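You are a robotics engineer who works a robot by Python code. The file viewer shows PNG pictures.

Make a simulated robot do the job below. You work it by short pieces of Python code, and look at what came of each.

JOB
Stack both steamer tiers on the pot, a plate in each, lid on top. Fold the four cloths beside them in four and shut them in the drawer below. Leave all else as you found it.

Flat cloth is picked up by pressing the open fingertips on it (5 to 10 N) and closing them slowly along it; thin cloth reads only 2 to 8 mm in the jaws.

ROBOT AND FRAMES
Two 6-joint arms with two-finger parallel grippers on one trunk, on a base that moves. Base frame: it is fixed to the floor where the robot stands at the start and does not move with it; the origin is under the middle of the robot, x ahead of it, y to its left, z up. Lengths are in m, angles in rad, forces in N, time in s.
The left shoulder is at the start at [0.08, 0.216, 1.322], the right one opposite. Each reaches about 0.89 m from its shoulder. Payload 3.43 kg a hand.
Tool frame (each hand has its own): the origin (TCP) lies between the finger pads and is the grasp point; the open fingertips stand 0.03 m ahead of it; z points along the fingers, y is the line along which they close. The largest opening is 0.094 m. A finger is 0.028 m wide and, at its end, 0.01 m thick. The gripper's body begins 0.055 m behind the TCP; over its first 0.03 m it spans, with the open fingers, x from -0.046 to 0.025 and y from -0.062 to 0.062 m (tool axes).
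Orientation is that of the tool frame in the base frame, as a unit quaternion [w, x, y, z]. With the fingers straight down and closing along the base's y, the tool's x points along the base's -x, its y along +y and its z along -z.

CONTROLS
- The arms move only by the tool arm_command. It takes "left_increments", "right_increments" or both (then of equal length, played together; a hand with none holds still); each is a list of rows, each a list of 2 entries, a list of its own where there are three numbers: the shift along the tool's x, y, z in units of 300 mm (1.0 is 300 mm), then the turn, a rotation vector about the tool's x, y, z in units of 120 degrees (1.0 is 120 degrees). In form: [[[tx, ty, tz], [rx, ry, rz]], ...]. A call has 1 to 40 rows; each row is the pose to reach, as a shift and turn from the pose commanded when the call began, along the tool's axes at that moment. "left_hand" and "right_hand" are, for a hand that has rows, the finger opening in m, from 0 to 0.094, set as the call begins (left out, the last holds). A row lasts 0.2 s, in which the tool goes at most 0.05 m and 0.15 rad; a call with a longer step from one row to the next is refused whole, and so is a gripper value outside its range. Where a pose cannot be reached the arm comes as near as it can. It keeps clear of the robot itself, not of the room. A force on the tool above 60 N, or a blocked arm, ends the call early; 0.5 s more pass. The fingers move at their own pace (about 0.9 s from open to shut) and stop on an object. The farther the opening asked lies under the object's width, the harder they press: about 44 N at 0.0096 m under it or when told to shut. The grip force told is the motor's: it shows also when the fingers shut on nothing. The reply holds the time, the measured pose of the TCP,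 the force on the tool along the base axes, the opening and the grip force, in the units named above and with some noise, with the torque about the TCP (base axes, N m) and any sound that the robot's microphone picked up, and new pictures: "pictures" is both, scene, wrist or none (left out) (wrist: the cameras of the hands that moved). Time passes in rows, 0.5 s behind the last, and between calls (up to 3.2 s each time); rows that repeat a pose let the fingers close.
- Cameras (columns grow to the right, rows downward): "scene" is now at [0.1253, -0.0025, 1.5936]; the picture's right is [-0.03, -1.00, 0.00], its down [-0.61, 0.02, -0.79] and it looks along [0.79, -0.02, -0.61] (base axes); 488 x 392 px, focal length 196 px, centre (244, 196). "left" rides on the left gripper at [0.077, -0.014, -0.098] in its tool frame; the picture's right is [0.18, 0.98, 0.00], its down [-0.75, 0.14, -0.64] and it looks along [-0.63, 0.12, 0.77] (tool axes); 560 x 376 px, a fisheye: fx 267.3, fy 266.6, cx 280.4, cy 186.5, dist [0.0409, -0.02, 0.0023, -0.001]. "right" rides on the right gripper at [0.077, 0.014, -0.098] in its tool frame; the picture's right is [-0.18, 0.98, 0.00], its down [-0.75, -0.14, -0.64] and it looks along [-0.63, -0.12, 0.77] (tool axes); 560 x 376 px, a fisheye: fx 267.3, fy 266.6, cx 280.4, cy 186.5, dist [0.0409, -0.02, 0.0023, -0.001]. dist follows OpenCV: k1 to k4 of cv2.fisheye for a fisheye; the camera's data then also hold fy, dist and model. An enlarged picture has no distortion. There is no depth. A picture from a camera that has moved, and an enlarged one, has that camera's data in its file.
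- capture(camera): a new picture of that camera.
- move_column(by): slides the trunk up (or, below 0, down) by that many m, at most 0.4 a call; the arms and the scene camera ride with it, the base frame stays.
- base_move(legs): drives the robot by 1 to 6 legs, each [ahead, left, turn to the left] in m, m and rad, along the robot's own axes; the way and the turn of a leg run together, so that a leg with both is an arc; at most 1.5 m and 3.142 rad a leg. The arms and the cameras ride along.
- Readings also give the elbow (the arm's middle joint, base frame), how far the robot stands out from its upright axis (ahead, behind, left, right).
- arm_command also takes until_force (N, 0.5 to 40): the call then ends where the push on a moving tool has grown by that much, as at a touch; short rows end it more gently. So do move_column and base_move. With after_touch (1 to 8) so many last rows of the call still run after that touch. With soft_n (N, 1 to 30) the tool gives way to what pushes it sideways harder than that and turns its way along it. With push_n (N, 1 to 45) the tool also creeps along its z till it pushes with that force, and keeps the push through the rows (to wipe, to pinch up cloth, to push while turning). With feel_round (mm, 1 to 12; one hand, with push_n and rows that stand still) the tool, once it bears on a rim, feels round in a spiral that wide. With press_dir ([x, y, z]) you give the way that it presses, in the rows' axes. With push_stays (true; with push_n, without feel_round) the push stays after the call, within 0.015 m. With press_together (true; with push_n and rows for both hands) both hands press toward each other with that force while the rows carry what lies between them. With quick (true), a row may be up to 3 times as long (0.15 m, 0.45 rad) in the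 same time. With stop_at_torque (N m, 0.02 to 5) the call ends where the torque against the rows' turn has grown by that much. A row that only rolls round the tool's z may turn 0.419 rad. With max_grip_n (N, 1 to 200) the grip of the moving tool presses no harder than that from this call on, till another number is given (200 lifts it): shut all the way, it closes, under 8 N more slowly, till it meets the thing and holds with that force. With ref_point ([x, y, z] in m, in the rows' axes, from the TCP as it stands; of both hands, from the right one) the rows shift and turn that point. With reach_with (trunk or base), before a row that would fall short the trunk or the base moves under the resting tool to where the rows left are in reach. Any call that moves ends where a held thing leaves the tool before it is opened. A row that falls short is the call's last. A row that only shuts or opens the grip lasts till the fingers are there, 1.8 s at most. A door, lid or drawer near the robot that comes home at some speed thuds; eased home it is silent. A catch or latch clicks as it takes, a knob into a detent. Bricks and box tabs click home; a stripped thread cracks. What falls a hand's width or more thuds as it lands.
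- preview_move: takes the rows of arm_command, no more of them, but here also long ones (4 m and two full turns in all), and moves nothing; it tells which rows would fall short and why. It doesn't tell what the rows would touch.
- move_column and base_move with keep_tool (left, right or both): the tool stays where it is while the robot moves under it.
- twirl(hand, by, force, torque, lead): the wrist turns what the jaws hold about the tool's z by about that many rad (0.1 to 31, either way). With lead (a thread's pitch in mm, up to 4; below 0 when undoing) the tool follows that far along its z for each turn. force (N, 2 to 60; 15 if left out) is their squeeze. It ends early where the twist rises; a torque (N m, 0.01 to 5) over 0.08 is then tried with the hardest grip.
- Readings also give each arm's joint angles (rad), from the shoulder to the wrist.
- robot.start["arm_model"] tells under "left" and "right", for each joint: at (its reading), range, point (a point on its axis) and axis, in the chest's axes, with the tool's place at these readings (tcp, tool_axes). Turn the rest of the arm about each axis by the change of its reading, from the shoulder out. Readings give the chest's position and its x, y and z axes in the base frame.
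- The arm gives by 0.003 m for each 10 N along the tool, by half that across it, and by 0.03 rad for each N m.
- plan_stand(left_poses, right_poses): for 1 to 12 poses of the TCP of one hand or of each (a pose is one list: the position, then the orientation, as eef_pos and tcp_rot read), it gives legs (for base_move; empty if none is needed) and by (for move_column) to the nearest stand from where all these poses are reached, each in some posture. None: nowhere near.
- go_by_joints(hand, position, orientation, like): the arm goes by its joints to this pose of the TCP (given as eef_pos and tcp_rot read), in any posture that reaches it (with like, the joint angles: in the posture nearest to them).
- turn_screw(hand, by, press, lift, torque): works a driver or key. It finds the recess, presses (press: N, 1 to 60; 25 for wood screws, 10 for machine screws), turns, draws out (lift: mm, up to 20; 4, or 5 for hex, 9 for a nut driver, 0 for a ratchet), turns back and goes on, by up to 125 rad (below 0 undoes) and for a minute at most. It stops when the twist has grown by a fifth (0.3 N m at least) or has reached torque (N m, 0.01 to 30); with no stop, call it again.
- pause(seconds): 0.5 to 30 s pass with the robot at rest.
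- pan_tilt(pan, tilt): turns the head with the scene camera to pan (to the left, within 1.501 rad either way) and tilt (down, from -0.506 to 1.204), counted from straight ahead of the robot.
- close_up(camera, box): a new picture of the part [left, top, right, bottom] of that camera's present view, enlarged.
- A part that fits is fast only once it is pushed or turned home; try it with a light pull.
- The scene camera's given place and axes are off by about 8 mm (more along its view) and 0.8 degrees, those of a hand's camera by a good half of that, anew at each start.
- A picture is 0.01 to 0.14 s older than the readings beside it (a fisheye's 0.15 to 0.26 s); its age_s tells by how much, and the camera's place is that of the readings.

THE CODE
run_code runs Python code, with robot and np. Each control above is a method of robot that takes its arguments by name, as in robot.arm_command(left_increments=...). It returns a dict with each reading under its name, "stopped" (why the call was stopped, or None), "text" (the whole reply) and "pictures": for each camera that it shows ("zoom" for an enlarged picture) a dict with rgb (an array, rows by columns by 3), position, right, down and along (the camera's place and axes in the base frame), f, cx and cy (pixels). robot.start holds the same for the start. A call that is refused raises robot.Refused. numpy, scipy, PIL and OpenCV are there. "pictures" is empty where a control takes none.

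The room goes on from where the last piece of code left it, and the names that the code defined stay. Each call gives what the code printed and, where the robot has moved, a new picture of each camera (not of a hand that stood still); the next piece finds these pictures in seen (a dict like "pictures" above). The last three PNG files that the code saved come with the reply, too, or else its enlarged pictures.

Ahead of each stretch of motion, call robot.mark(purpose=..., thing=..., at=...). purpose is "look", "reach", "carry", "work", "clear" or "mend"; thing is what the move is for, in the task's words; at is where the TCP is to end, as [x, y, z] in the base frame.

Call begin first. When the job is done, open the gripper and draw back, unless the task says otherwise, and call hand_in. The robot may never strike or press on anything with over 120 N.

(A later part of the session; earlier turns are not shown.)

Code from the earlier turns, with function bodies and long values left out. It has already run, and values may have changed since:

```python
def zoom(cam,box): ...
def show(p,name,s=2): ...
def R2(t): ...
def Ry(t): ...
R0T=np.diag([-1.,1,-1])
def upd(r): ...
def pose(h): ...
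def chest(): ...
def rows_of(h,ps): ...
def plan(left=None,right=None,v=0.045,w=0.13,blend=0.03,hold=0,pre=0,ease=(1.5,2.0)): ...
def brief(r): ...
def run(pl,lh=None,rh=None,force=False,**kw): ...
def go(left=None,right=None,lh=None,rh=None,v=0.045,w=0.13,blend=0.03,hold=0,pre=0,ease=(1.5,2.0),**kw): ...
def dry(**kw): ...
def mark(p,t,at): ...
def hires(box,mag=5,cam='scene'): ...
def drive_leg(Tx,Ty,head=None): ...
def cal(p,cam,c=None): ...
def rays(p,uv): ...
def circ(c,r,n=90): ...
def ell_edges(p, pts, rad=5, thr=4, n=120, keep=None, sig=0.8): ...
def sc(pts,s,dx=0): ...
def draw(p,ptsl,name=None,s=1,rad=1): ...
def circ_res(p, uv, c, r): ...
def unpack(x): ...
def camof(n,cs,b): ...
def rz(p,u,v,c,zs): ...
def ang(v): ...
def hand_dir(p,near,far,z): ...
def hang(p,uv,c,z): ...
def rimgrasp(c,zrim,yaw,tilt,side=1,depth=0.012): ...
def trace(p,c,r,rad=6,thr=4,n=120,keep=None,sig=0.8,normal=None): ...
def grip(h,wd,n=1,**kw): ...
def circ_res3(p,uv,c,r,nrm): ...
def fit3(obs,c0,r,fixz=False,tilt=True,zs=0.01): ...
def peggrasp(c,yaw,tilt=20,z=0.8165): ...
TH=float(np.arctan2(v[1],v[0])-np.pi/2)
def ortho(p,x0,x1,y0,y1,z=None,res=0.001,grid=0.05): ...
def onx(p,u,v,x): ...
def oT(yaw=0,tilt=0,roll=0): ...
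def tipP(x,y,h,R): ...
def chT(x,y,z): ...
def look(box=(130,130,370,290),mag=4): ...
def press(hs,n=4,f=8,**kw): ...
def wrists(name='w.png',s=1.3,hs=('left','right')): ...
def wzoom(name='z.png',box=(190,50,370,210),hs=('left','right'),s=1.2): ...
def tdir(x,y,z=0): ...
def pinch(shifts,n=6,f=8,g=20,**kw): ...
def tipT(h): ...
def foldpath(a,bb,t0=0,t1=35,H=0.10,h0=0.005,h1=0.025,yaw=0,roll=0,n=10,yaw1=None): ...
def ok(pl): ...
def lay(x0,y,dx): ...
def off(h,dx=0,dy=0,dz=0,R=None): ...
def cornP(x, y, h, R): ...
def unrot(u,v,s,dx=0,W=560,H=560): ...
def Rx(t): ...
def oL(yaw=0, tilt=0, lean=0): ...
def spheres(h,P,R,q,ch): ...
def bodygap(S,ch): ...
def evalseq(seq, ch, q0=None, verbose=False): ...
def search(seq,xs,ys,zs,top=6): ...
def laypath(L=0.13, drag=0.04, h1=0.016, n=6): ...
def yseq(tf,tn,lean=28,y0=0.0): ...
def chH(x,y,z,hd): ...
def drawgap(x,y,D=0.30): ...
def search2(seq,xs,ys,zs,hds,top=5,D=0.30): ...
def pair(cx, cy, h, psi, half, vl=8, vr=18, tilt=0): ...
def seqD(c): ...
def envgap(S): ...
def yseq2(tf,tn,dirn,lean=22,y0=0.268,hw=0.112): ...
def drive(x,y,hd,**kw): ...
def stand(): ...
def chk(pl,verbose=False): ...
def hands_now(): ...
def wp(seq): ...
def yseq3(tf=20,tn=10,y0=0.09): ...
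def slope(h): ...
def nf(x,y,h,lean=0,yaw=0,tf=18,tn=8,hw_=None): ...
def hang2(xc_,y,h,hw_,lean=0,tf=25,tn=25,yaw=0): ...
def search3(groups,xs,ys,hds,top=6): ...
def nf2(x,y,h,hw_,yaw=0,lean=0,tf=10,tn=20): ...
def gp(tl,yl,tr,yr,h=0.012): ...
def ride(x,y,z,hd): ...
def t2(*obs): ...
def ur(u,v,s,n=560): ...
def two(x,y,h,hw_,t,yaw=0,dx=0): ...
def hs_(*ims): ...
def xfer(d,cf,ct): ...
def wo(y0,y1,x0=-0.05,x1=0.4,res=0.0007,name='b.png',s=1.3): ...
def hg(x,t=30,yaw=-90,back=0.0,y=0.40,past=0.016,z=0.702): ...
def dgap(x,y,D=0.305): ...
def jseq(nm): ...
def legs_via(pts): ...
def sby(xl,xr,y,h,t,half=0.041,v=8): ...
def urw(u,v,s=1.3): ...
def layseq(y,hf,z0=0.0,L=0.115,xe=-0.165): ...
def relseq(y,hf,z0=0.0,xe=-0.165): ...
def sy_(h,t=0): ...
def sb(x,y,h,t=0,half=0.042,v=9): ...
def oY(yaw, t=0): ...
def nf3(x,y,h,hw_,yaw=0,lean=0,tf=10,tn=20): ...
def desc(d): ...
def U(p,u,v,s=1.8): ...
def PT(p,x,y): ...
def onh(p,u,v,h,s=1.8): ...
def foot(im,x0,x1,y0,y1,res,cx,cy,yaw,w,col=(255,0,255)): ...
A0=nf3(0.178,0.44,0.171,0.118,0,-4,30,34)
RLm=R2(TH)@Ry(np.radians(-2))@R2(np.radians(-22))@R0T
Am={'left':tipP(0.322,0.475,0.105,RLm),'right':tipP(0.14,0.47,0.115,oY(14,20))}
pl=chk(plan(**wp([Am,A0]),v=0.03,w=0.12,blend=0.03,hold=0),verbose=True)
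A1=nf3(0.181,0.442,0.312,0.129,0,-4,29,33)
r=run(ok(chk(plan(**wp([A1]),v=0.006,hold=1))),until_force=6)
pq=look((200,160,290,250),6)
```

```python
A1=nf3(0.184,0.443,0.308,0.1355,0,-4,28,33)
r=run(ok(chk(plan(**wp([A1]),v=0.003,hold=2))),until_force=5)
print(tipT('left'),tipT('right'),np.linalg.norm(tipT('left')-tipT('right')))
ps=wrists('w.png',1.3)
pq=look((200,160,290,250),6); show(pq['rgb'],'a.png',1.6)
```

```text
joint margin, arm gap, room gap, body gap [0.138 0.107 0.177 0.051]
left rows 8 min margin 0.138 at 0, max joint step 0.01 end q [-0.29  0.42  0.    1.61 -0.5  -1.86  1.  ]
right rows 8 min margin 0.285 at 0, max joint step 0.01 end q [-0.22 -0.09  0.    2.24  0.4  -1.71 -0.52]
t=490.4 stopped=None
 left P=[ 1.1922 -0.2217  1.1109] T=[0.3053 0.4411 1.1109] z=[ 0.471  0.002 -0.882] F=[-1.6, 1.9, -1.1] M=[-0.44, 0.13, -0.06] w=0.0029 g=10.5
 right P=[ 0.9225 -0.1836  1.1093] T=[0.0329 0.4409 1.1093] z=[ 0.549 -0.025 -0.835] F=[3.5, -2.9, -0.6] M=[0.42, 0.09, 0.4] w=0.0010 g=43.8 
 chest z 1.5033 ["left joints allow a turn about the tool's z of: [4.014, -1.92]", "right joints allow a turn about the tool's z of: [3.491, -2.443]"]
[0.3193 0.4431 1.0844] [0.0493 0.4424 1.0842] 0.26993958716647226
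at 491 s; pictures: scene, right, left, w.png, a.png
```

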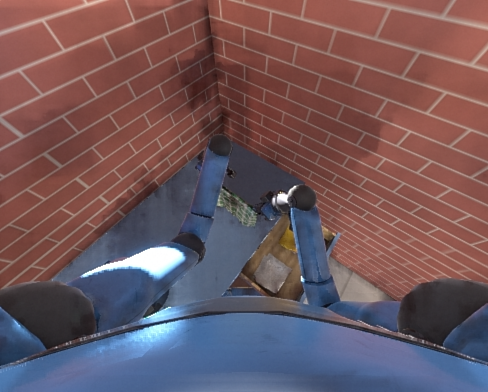

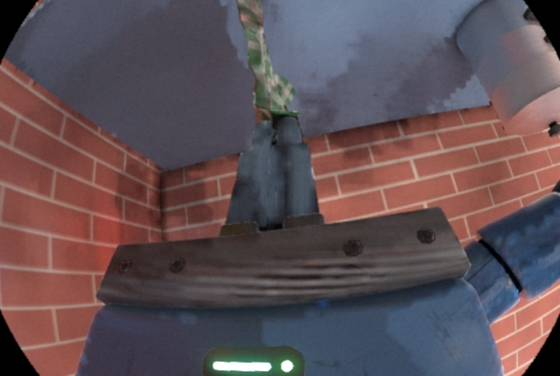

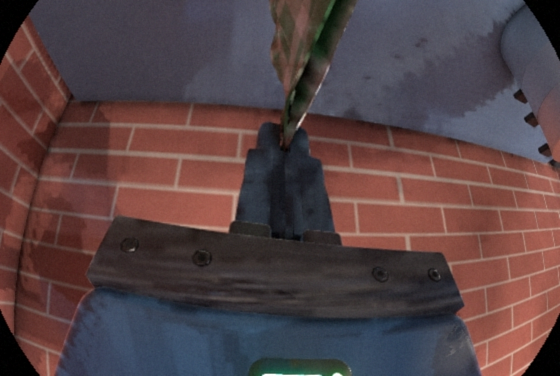

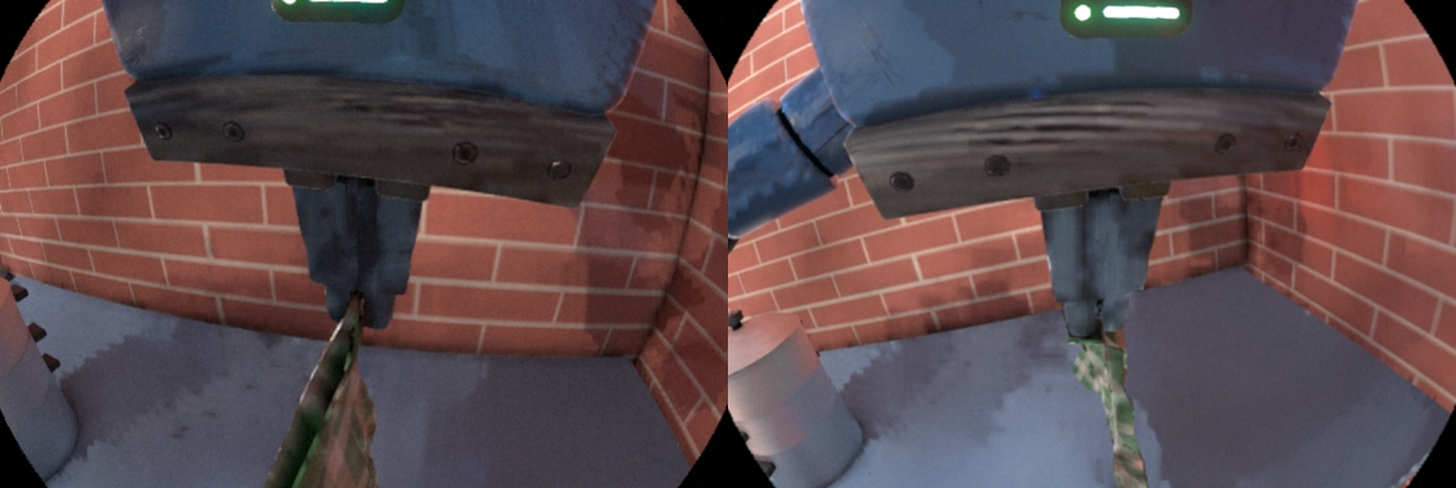

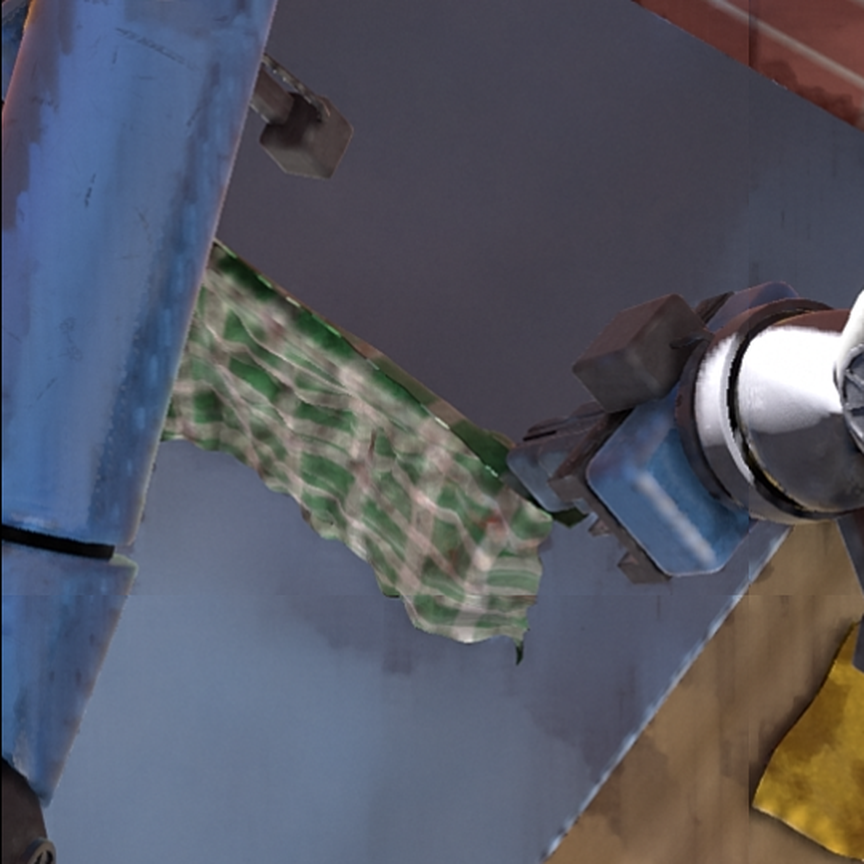

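```python
G3=0.1352; X3=0.181
gA3=[nf3(X3,0.447,0.29,G3,0,-4,26,32),nf3(X3,0.48,0.255,G3,0,-4,24,28),nf3(X3,0.555,0.19,G3+0.0005,0,-4,20,20),nf3(X3,0.62,0.124,G3+0.001,0,-5,16,15)]
mark('work','fold green cloth in half',gA3[-1]['right'][0])
r=run(ok(chk(plan(**wp(gA3),v=0.022,blend=0.02,ease=(2,2.5),hold=1))))
print(tipT('left'),tipT('right'),np.linalg.norm(tipT('left')-tipT('right')))
pq=look((150,170,300,290),5); show(ortho(pq,-0.05,0.42,0.35,0.72,res=0.0005,grid=0.05),'a.png',1.1)
pw=wo(0.38,0.70,-0.03,0.38,res=0.0006,name='b.png',s=1.2)
```

```text
joint margin, arm gap, room gap, body gap [0.148 0.11  0.104 0.013]
left rows 15 min margin 0.148 at 0, max joint step 0.04 end q [-0.   -0.01  0.    1.65 -0.27 -1.54  0.89]
right rows 15 min margin 0.315 at 0, max joint step 0.06 end q [-0.86 -0.18  0.    1.83  0.1  -1.39 -0.04]
t=494.1 stopped=None
 left P=[ 1.219  -0.0468  0.9273] T=[0.3072 0.618  0.9273] z=[ 0.281  0.042 -0.959] F=[-4.3, 1.0, -0.6] M=[-0.06, 0.01, -0.12] w=0.0029 g=10.9
 right P=[ 0.9514 -0.0095  0.9304] T=[0.037  0.6173 0.9304] z=[ 0.274  0.047 -0.961] F=[5.8, -0.8, -0.2] M=[-0.05, -0.19, 0.08] w=0.0010 g=43.6 
 chest z 1.5033 ["left joints allow a turn about the tool's z of: [3.84, -2.094]", "right joints allow a turn about the tool's z of: [2.967, -2.967]"]
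[0.3154 0.6204 0.8985] [0.045  0.6199 0.9016] 0.27044852682577936
at 494 s; pictures: scene, right, left, a.png, b.png
```

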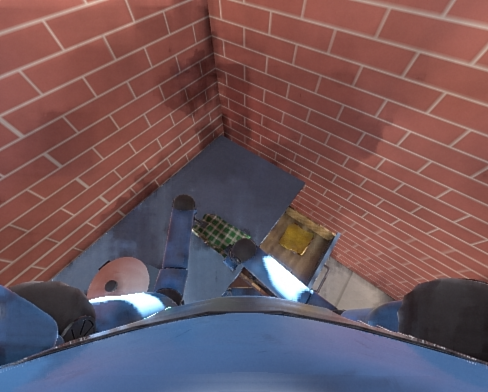

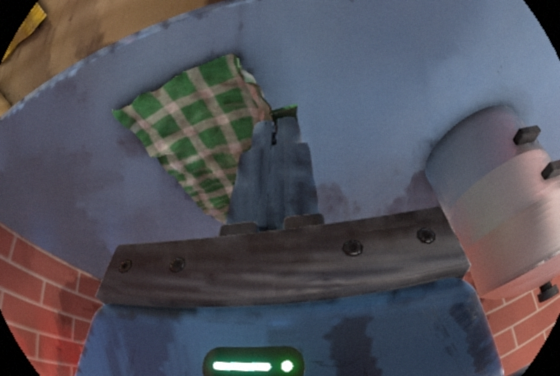

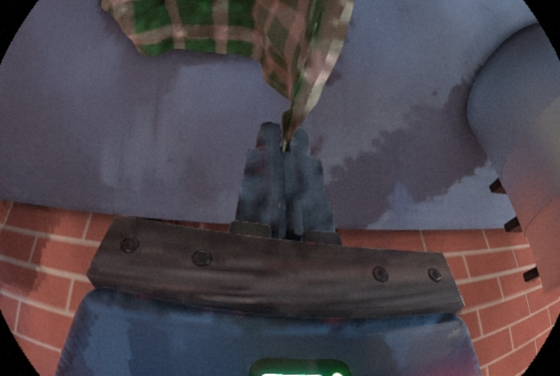

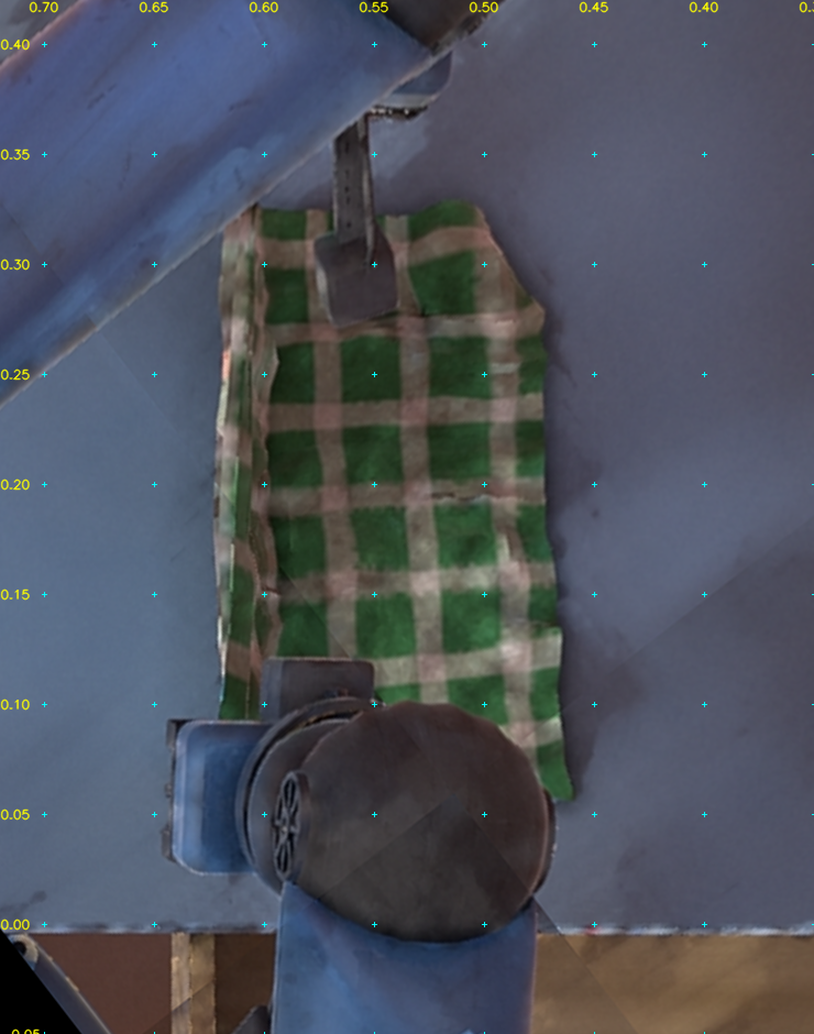

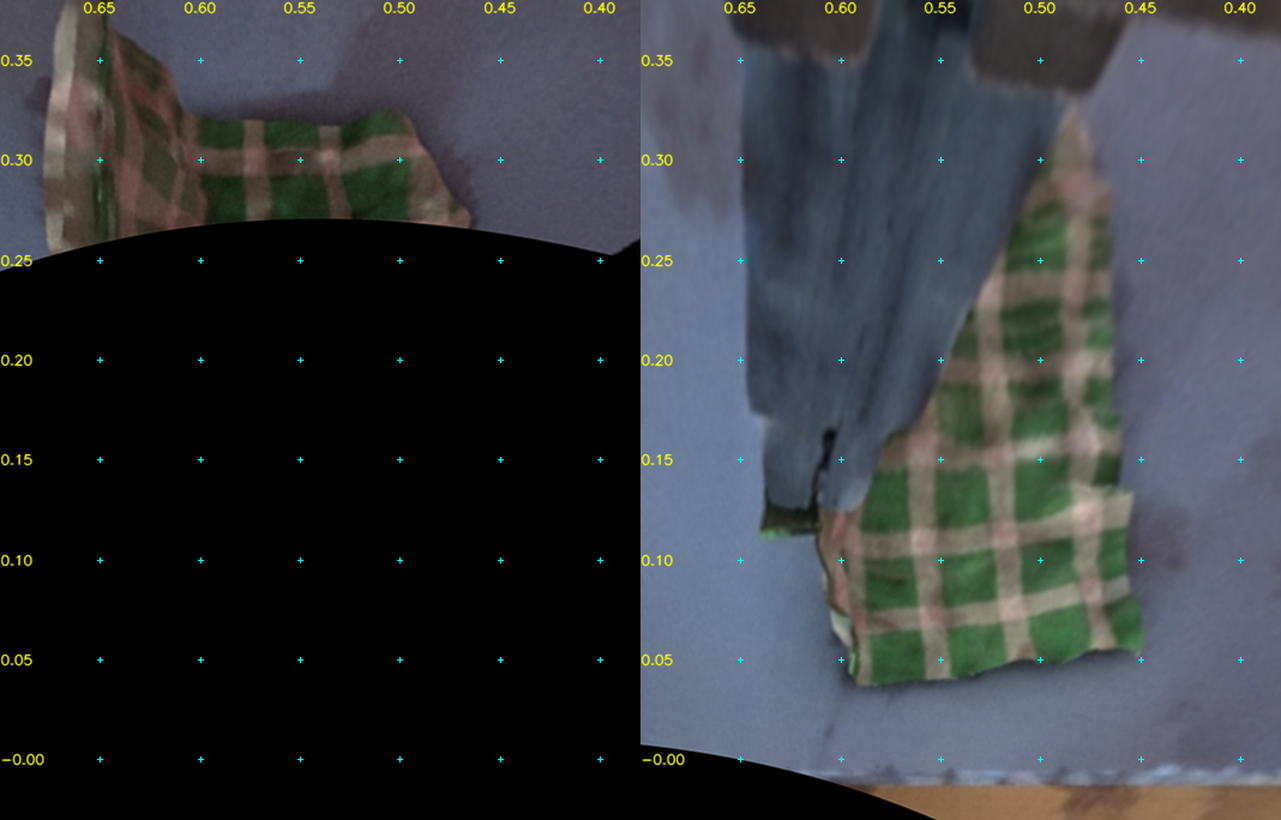

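```python
for x,y,h,tf,tn,ln in((0.181,0.68,0.124,16,15,-5),(0.20,0.68,0.124,16,10,-8),(0.21,0.68,0.124,16,8,-10),(0.21,0.69,0.124,16,5,-15),(0.22,0.69,0.124,16,5,-15),(0.181,0.62,0.19,20,20,-4)):
    print((x,y,h,tf,tn,ln),np.round(evalseq([nf3(x,y,h,G3,0,ln,tf,tn)],chest()),3))
zl=cal(zoom('left',(70,0,290,110)),'left'); show(np.rot90(zl['rgb'],2),'a.png',1.6)
z=zoom('scene',(190,205,226,235)); show(z,'b.png',1.8)
```

```text
(0.181, 0.68, 0.124, 16, 15, -5) [ 0.495  0.089  0.096 -0.007]
(0.2, 0.68, 0.124, 16, 10, -8) [ 0.468  0.076  0.094 -0.002]
(0.21, 0.68, 0.124, 16, 8, -10) [0.452 0.07  0.094 0.001]
(0.21, 0.69, 0.124, 16, 5, -15) [0.403 0.064 0.096 0.007]
(0.22, 0.69, 0.124, 16, 5, -15) [0.413 0.061 0.094 0.004]
(0.181, 0.62, 0.19, 20, 20, -4) [0.33  0.095 0.107 0.014]
at 494 s; pictures: a.png, b.png
```

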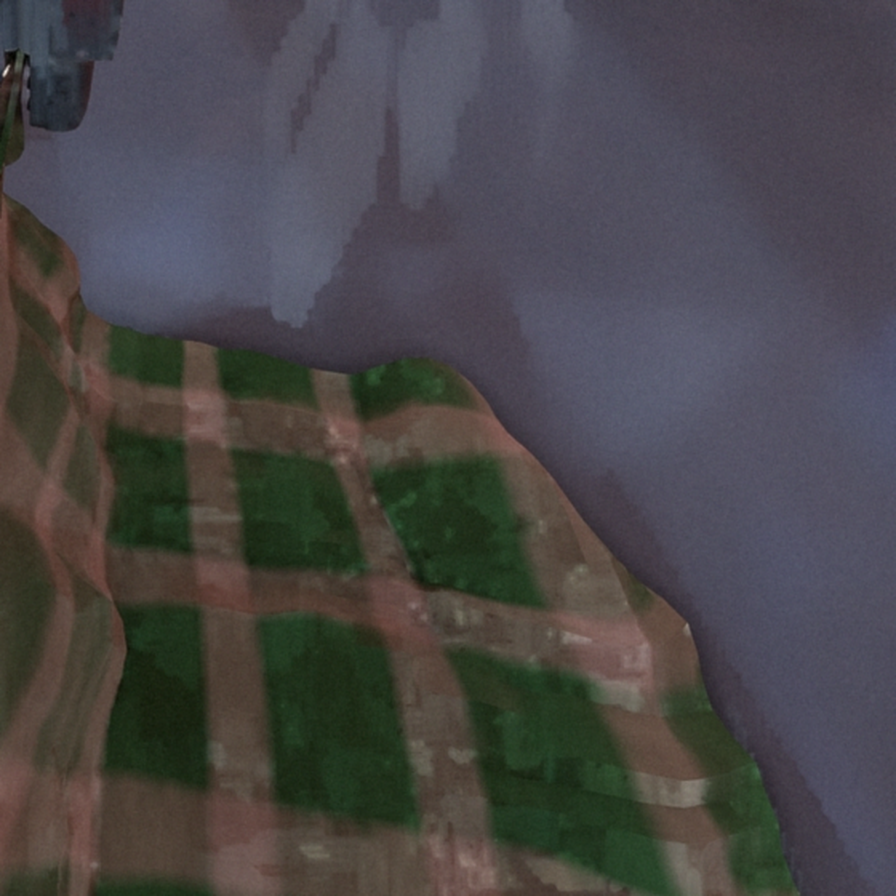

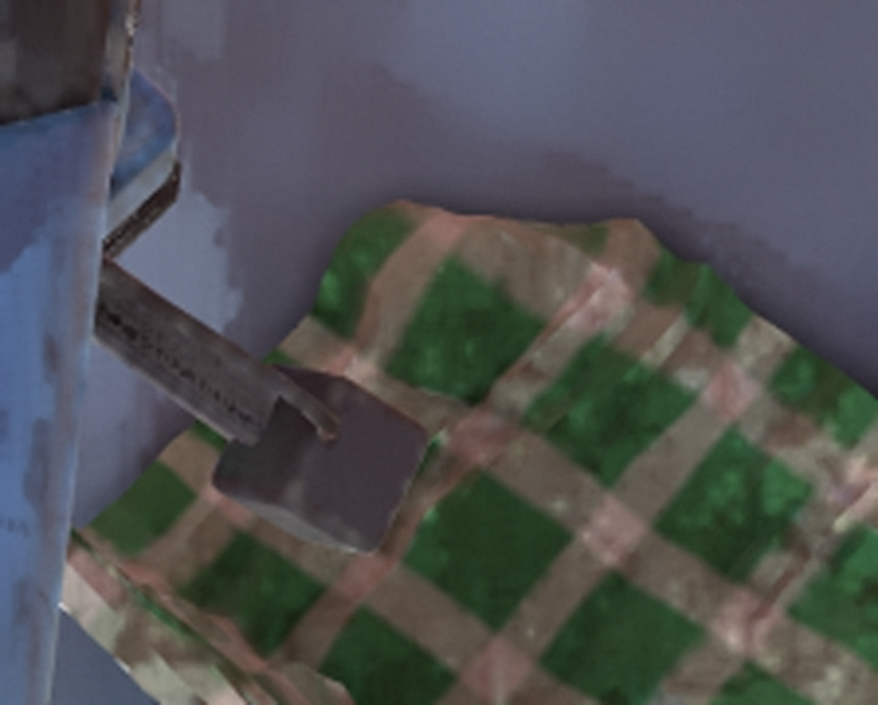

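```python
gD=[nf3(0.19,0.686,0.124,G3,0,-15,16,8)]
mark('work','fold green cloth in half',gD[-1]['right'][0])
r=run(ok(chk(plan(**wp(gD),v=0.012,w=0.06,ease=(2,2.5),hold=1))))
print(tipT('left'),tipT('right'),np.linalg.norm(tipT('left')-tipT('right')))
pq=look((150,190,300,300),5); show(ortho(pq,-0.05,0.42,0.40,0.77,res=0.0005,grid=0.05),'a.png',1.1)
pw=wo(0.44,0.76,-0.03,0.38,res=0.0006,name='b.png',s=1.2)
```

```text
joint margin, arm gap, room gap, body gap [0.382 0.076 0.1   0.005]
left rows 9 min margin 0.382 at 7, max joint step 0.02 end q [ 0.07 -0.05  0.    1.68 -0.38 -1.62  0.78]
right rows 9 min margin 0.509 at 7, max joint step 0.03 end q [-0.95 -0.08  0.    1.73  0.25 -1.5   0.06]
t=496.4 stopped=None
 left P=[1.2379 0.0115 0.9279] T=[0.3177 0.6784 0.9279] z=[ 0.306  0.21  -0.929] F=[-7.9, 1.1, -0.4] M=[-0.21, -0.34, -0.22] w=0.0029 g=10.1
 right P=[0.9734 0.0484 0.9287] T=[0.0507 0.6777 0.9287] z=[ 0.17   0.234 -0.957] F=[6.4, -0.7, -1.3] M=[-0.13, -0.12, 0.15] w=0.0010 g=43.7 
 chest z 1.5033 ["left joints allow a turn about the tool's z of: [3.665, -2.094]", "right joints allow a turn about the tool's z of: [2.793, -2.967]"]
[0.326  0.6859 0.9   ] [0.0548 0.6854 0.9   ] 0.2712037081861307
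at 497 s; pictures: scene, right, left, a.png, b.png
```

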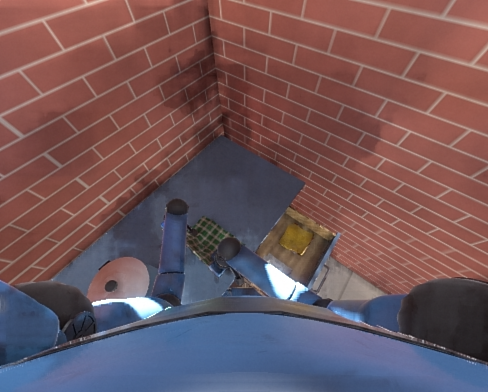

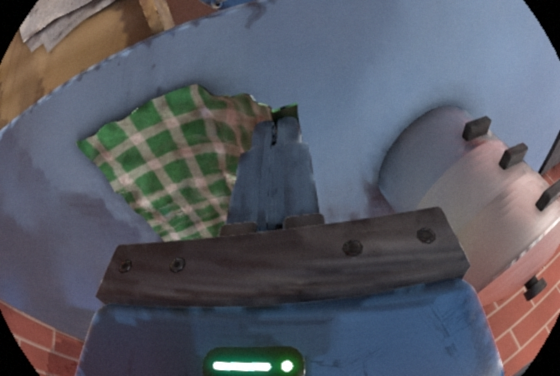

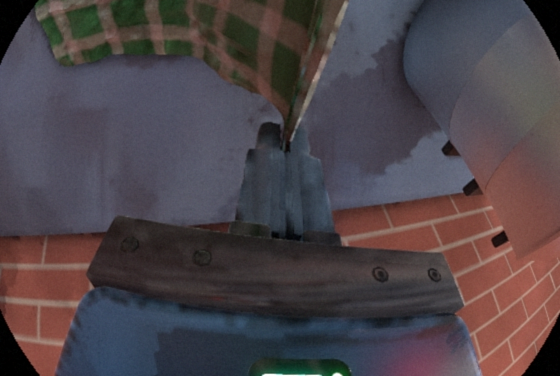

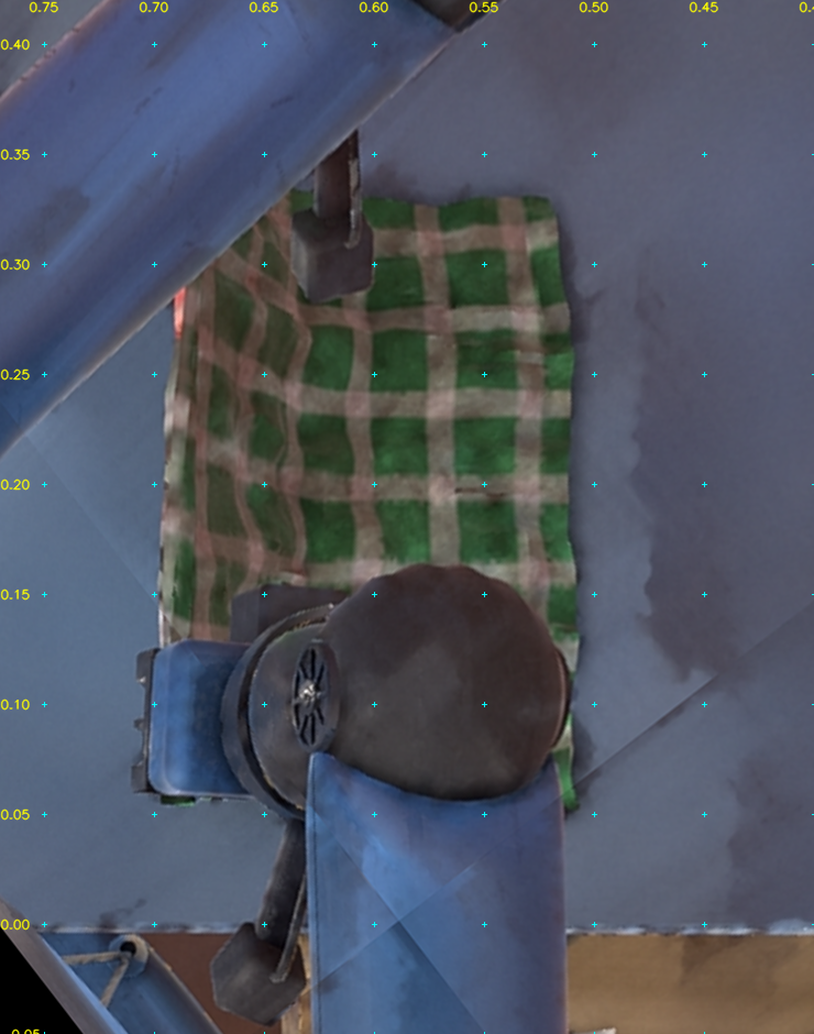

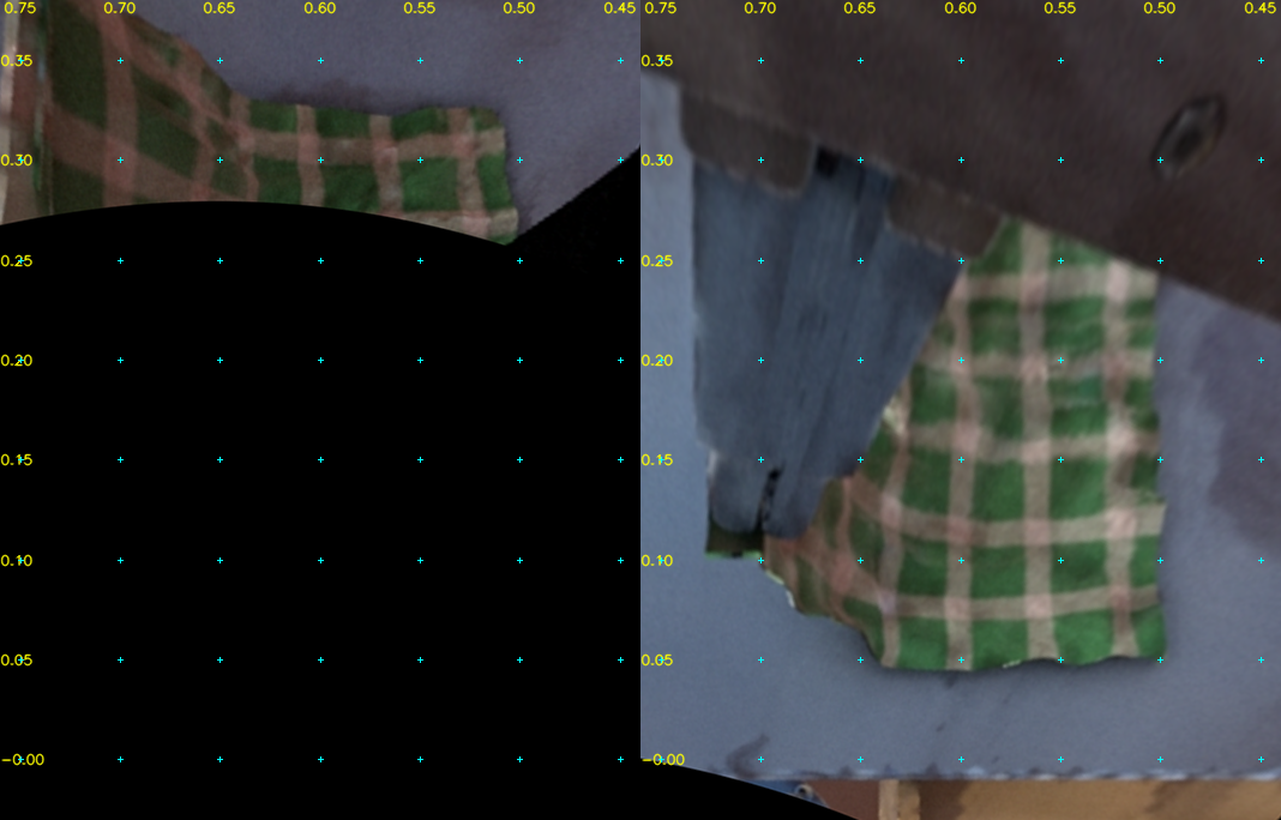

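```python
def nfx(xl,yl,xr,yr,h,lean,tf,tn,hl=None):
    Rl=R2(TH)@Rx(-np.radians(lean))
    return {'left':tipP(xl,yl,h if hl is None else hl,Rl@Ry(-np.radians(tf))@R0T),'right':tipP(xr,yr,h,Rl@Ry(-np.radians(tn))@R0T)}
gB3=[nfx(0.326,0.648,0.056,0.650,0.113,-12,16,11,0.118),nfx(0.327,0.593,0.057,0.601,0.076,-14,17,12)]
gC3=[nfx(0.327,0.557,0.058,0.566,0.05,-22,18,11),nfx(0.327,0.534,0.058,0.543,0.031,-31,18,10),nfx(0.327,0.518,0.058,0.527,0.02,-37,18,9)]
c3=[nfx(0.327,0.503,0.057,0.512,0.036,-33,18,9),nfx(0.33,0.505,0.06,0.514,0.07,-24,19,10),nfx(0.325,0.52,0.064,0.526,0.10,-19,22,16)]
S0=stand()
for z in(1.504,1.46,1.43,1.40,1.37,1.345):
    ch=chH(S0[0],S0[1],z,S0[2]); print(z,'cur',np.round(evalseq([{h:pose(h) for h in('left','right')}],ch),3),'B',np.round(evalseq(gB3,ch),3),'C',np.round(evalseq(gC3,ch),3),'rel',np.round(evalseq(c3,ch),3))
```

```text
1.504 cur [0.387 0.075 0.101 0.006] B [0.423 0.094 0.106 0.014] C [-1.     0.114  0.053  0.037] rel [-1.     0.109  0.076  0.042]
1.46 cur [0.26  0.061 0.082 0.005] B [0.293 0.08  0.082 0.014] C [-1.     0.113  0.053  0.04 ] rel [-1.     0.102  0.076  0.042]
1.43 cur [0.173 0.053 0.072 0.005] B [0.206 0.072 0.07  0.013] C [-1.     0.106  0.053  0.042] rel [-1.     0.096  0.076  0.042]
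1.4 cur [0.086 0.048 0.066 0.006] B [0.119 0.066 0.065 0.013] C [-1.     0.097  0.053  0.042] rel [0.193 0.09  0.073 0.042]
1.37 cur [-0.001  0.043  0.064  0.007] B [0.032 0.061 0.063 0.013] C [0.172 0.091 0.051 0.041] rel [0.114 0.084 0.073 0.042]
1.345 cur [-0.073  0.04   0.062  0.007] B [-0.041  0.057  0.061  0.014] C [0.104 0.086 0.051 0.04 ] rel [0.05  0.08  0.073 0.04 ]
at 497 s; pictures: none, as the robot has not moved
```

```python
mark('work','fold green cloth in half',gC3[-1]['right'][0])
r=run(ok(chk(plan(**wp(gB3),v=0.02,blend=0.02,ease=(2,2.5),hold=0))))
r=upd(robot.move_column(by=1.365-chest()[0][2],keep_tool='both')); brief(r)
print(tipT('left'),tipT('right'),np.linalg.norm(tipT('left')-tipT('right')))
pq=look((130,170,300,300),4); show(ortho(pq,-0.05,0.42,0.40,0.77,res=0.0005,grid=0.05),'a.png',1.1)
pw=wo(0.44,0.76,-0.03,0.38,res=0.0006,name='b.png',s=1.2)
```

```text
joint margin, arm gap, room gap, body gap [0.386 0.078 0.1   0.007]
left rows 8 min margin 0.386 at 0, max joint step 0.09 end q [-0.08  0.17  0.    1.27 -0.38 -1.48  1.  ]
right rows 8 min margin 0.514 at 0, max joint step 0.06 end q [-0.69 -0.08  0.    1.58  0.29 -1.34 -0.23]
t=498.4 stopped=None
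 left P=[ 1.2254 -0.0794  0.8816] T=[0.3182 0.5866 0.8816] z=[ 0.318  0.187 -0.929] F=[-5.5, 2.3, 0.6] M=[-0.25, 0.05, -0.01] w=0.0029 g=10.5
 right P=[ 0.9615 -0.0341  0.8809] T=[0.0505 0.5944 0.8809] z=[ 0.239  0.208 -0.949] F=[4.6, -0.6, 0.4] M=[-0.06, 0.08, 0.21] w=0.0010 g=43.7 
 chest z 1.5033 ["left joints allow a turn about the tool's z of: [4.014, -1.92]", "right joints allow a turn about the tool's z of: [3.142, -2.618]"]
t=501.0 stopped=None
 left P=[ 1.2261 -0.0804  0.8811] T=[0.319  0.5857 0.8811] z=[ 0.318  0.183 -0.93 ] F=[-6.1, 1.0, -1.5] M=[0.05, 0.01, -0.03] w=0.0029 g=10.5
 right P=[ 0.9617 -0.0342  0.881 ] T=[0.0507 0.5943 0.881 ] z=[ 0.241  0.205 -0.949] F=[5.5, 0.1, 1.2] M=[-0.29, -0.09, 0.03] w=0.0010 g=43.5 
 chest z 1.366 
[0.3277 0.5925 0.8532] [0.057  0.6014 0.8525] 0.27080954263812845
at 501 s; pictures: scene, right, left, a.png, b.png
```

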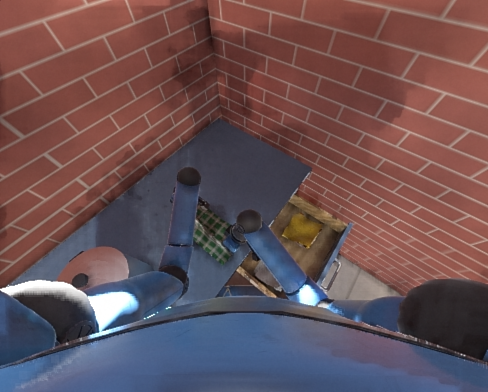

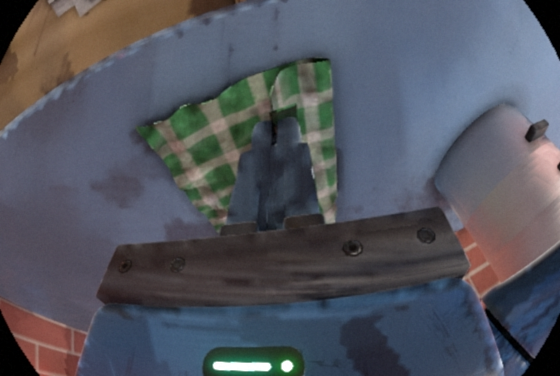

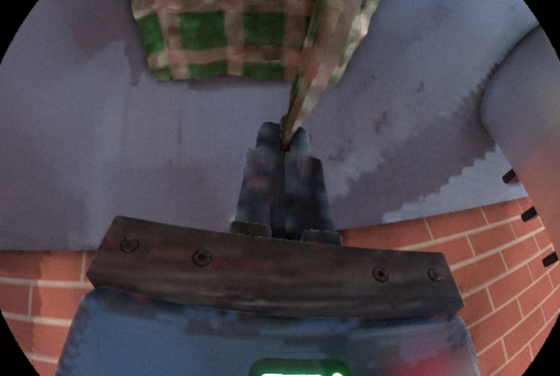

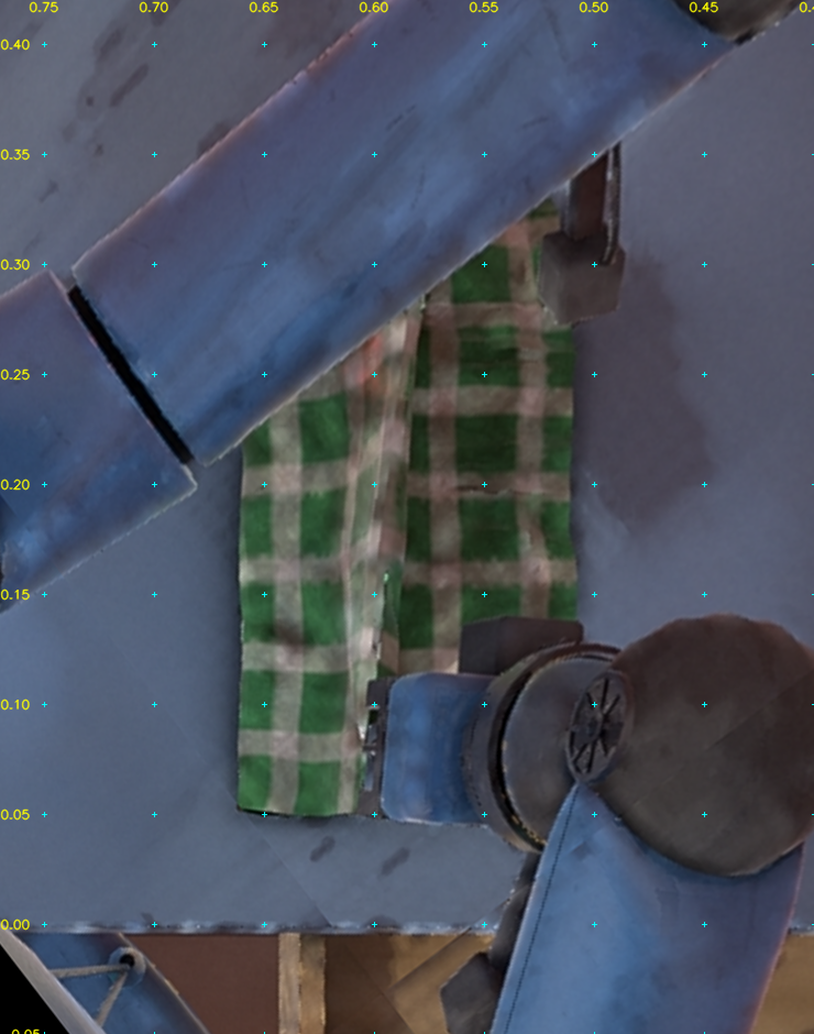

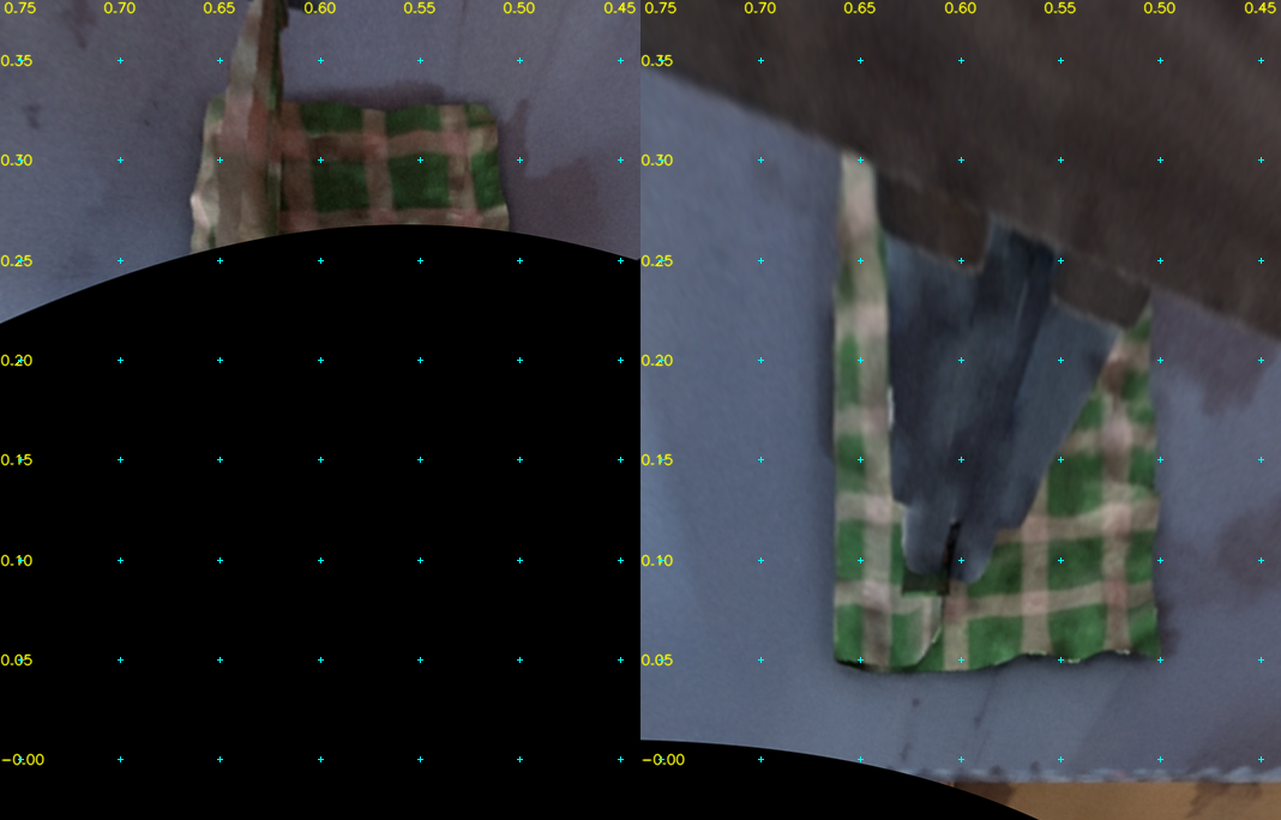

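```python
r=run(ok(chk(plan(**wp(gC3),v=0.018,w=0.1,blend=0.015,ease=(2,2.5),hold=1))))
print(tipT('left'),tipT('right'),np.linalg.norm(tipT('left')-tipT('right')))
pq=look((130,170,300,300),4); show(ortho(pq,-0.05,0.42,0.40,0.77,res=0.0005,grid=0.05),'a.png',1.1)
pw=wo(0.44,0.76,-0.03,0.38,res=0.0006,name='b.png',s=1.2)
ps=wrists()
```

```text
joint margin, arm gap, room gap, body gap [0.127 0.082 0.051 0.031]
left rows 10 min margin 0.127 at 0, max joint step 0.20 end q [-0.25  0.64  0.    0.66 -0.55 -1.75  1.07]
right rows 10 min margin 0.198 at 8, max joint step 0.10 end q [-0.3   0.11  0.    1.49  0.64 -1.81 -0.46]
t=503.1 stopped=None
 left P=[ 1.2126 -0.1633  0.8198] T=[0.3173 0.5018 0.8198] z=[ 0.387  0.524 -0.759] F=[-6.2, 4.3, -1.5] M=[-0.41, -0.25, -0.37] w=0.0029 g=10.8
 right P=[ 0.9513 -0.1178  0.8201] T=[0.0522 0.5101 0.8201] z=[ 0.239  0.568 -0.788] F=[4.5, -1.3, 0.0] M=[0.0, 0.05, 0.23] w=0.0010 g=43.8 
 chest z 1.3663 ["left joints allow a turn about the tool's z of: [4.014, -1.92]", "right joints allow a turn about the tool's z of: [3.316, -2.443]"]
[0.3266 0.5189 0.797 ] [0.0569 0.5279 0.7965] 0.2698183859530931
at 503 s; pictures: scene, right, left, a.png, b.png, w.png
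```

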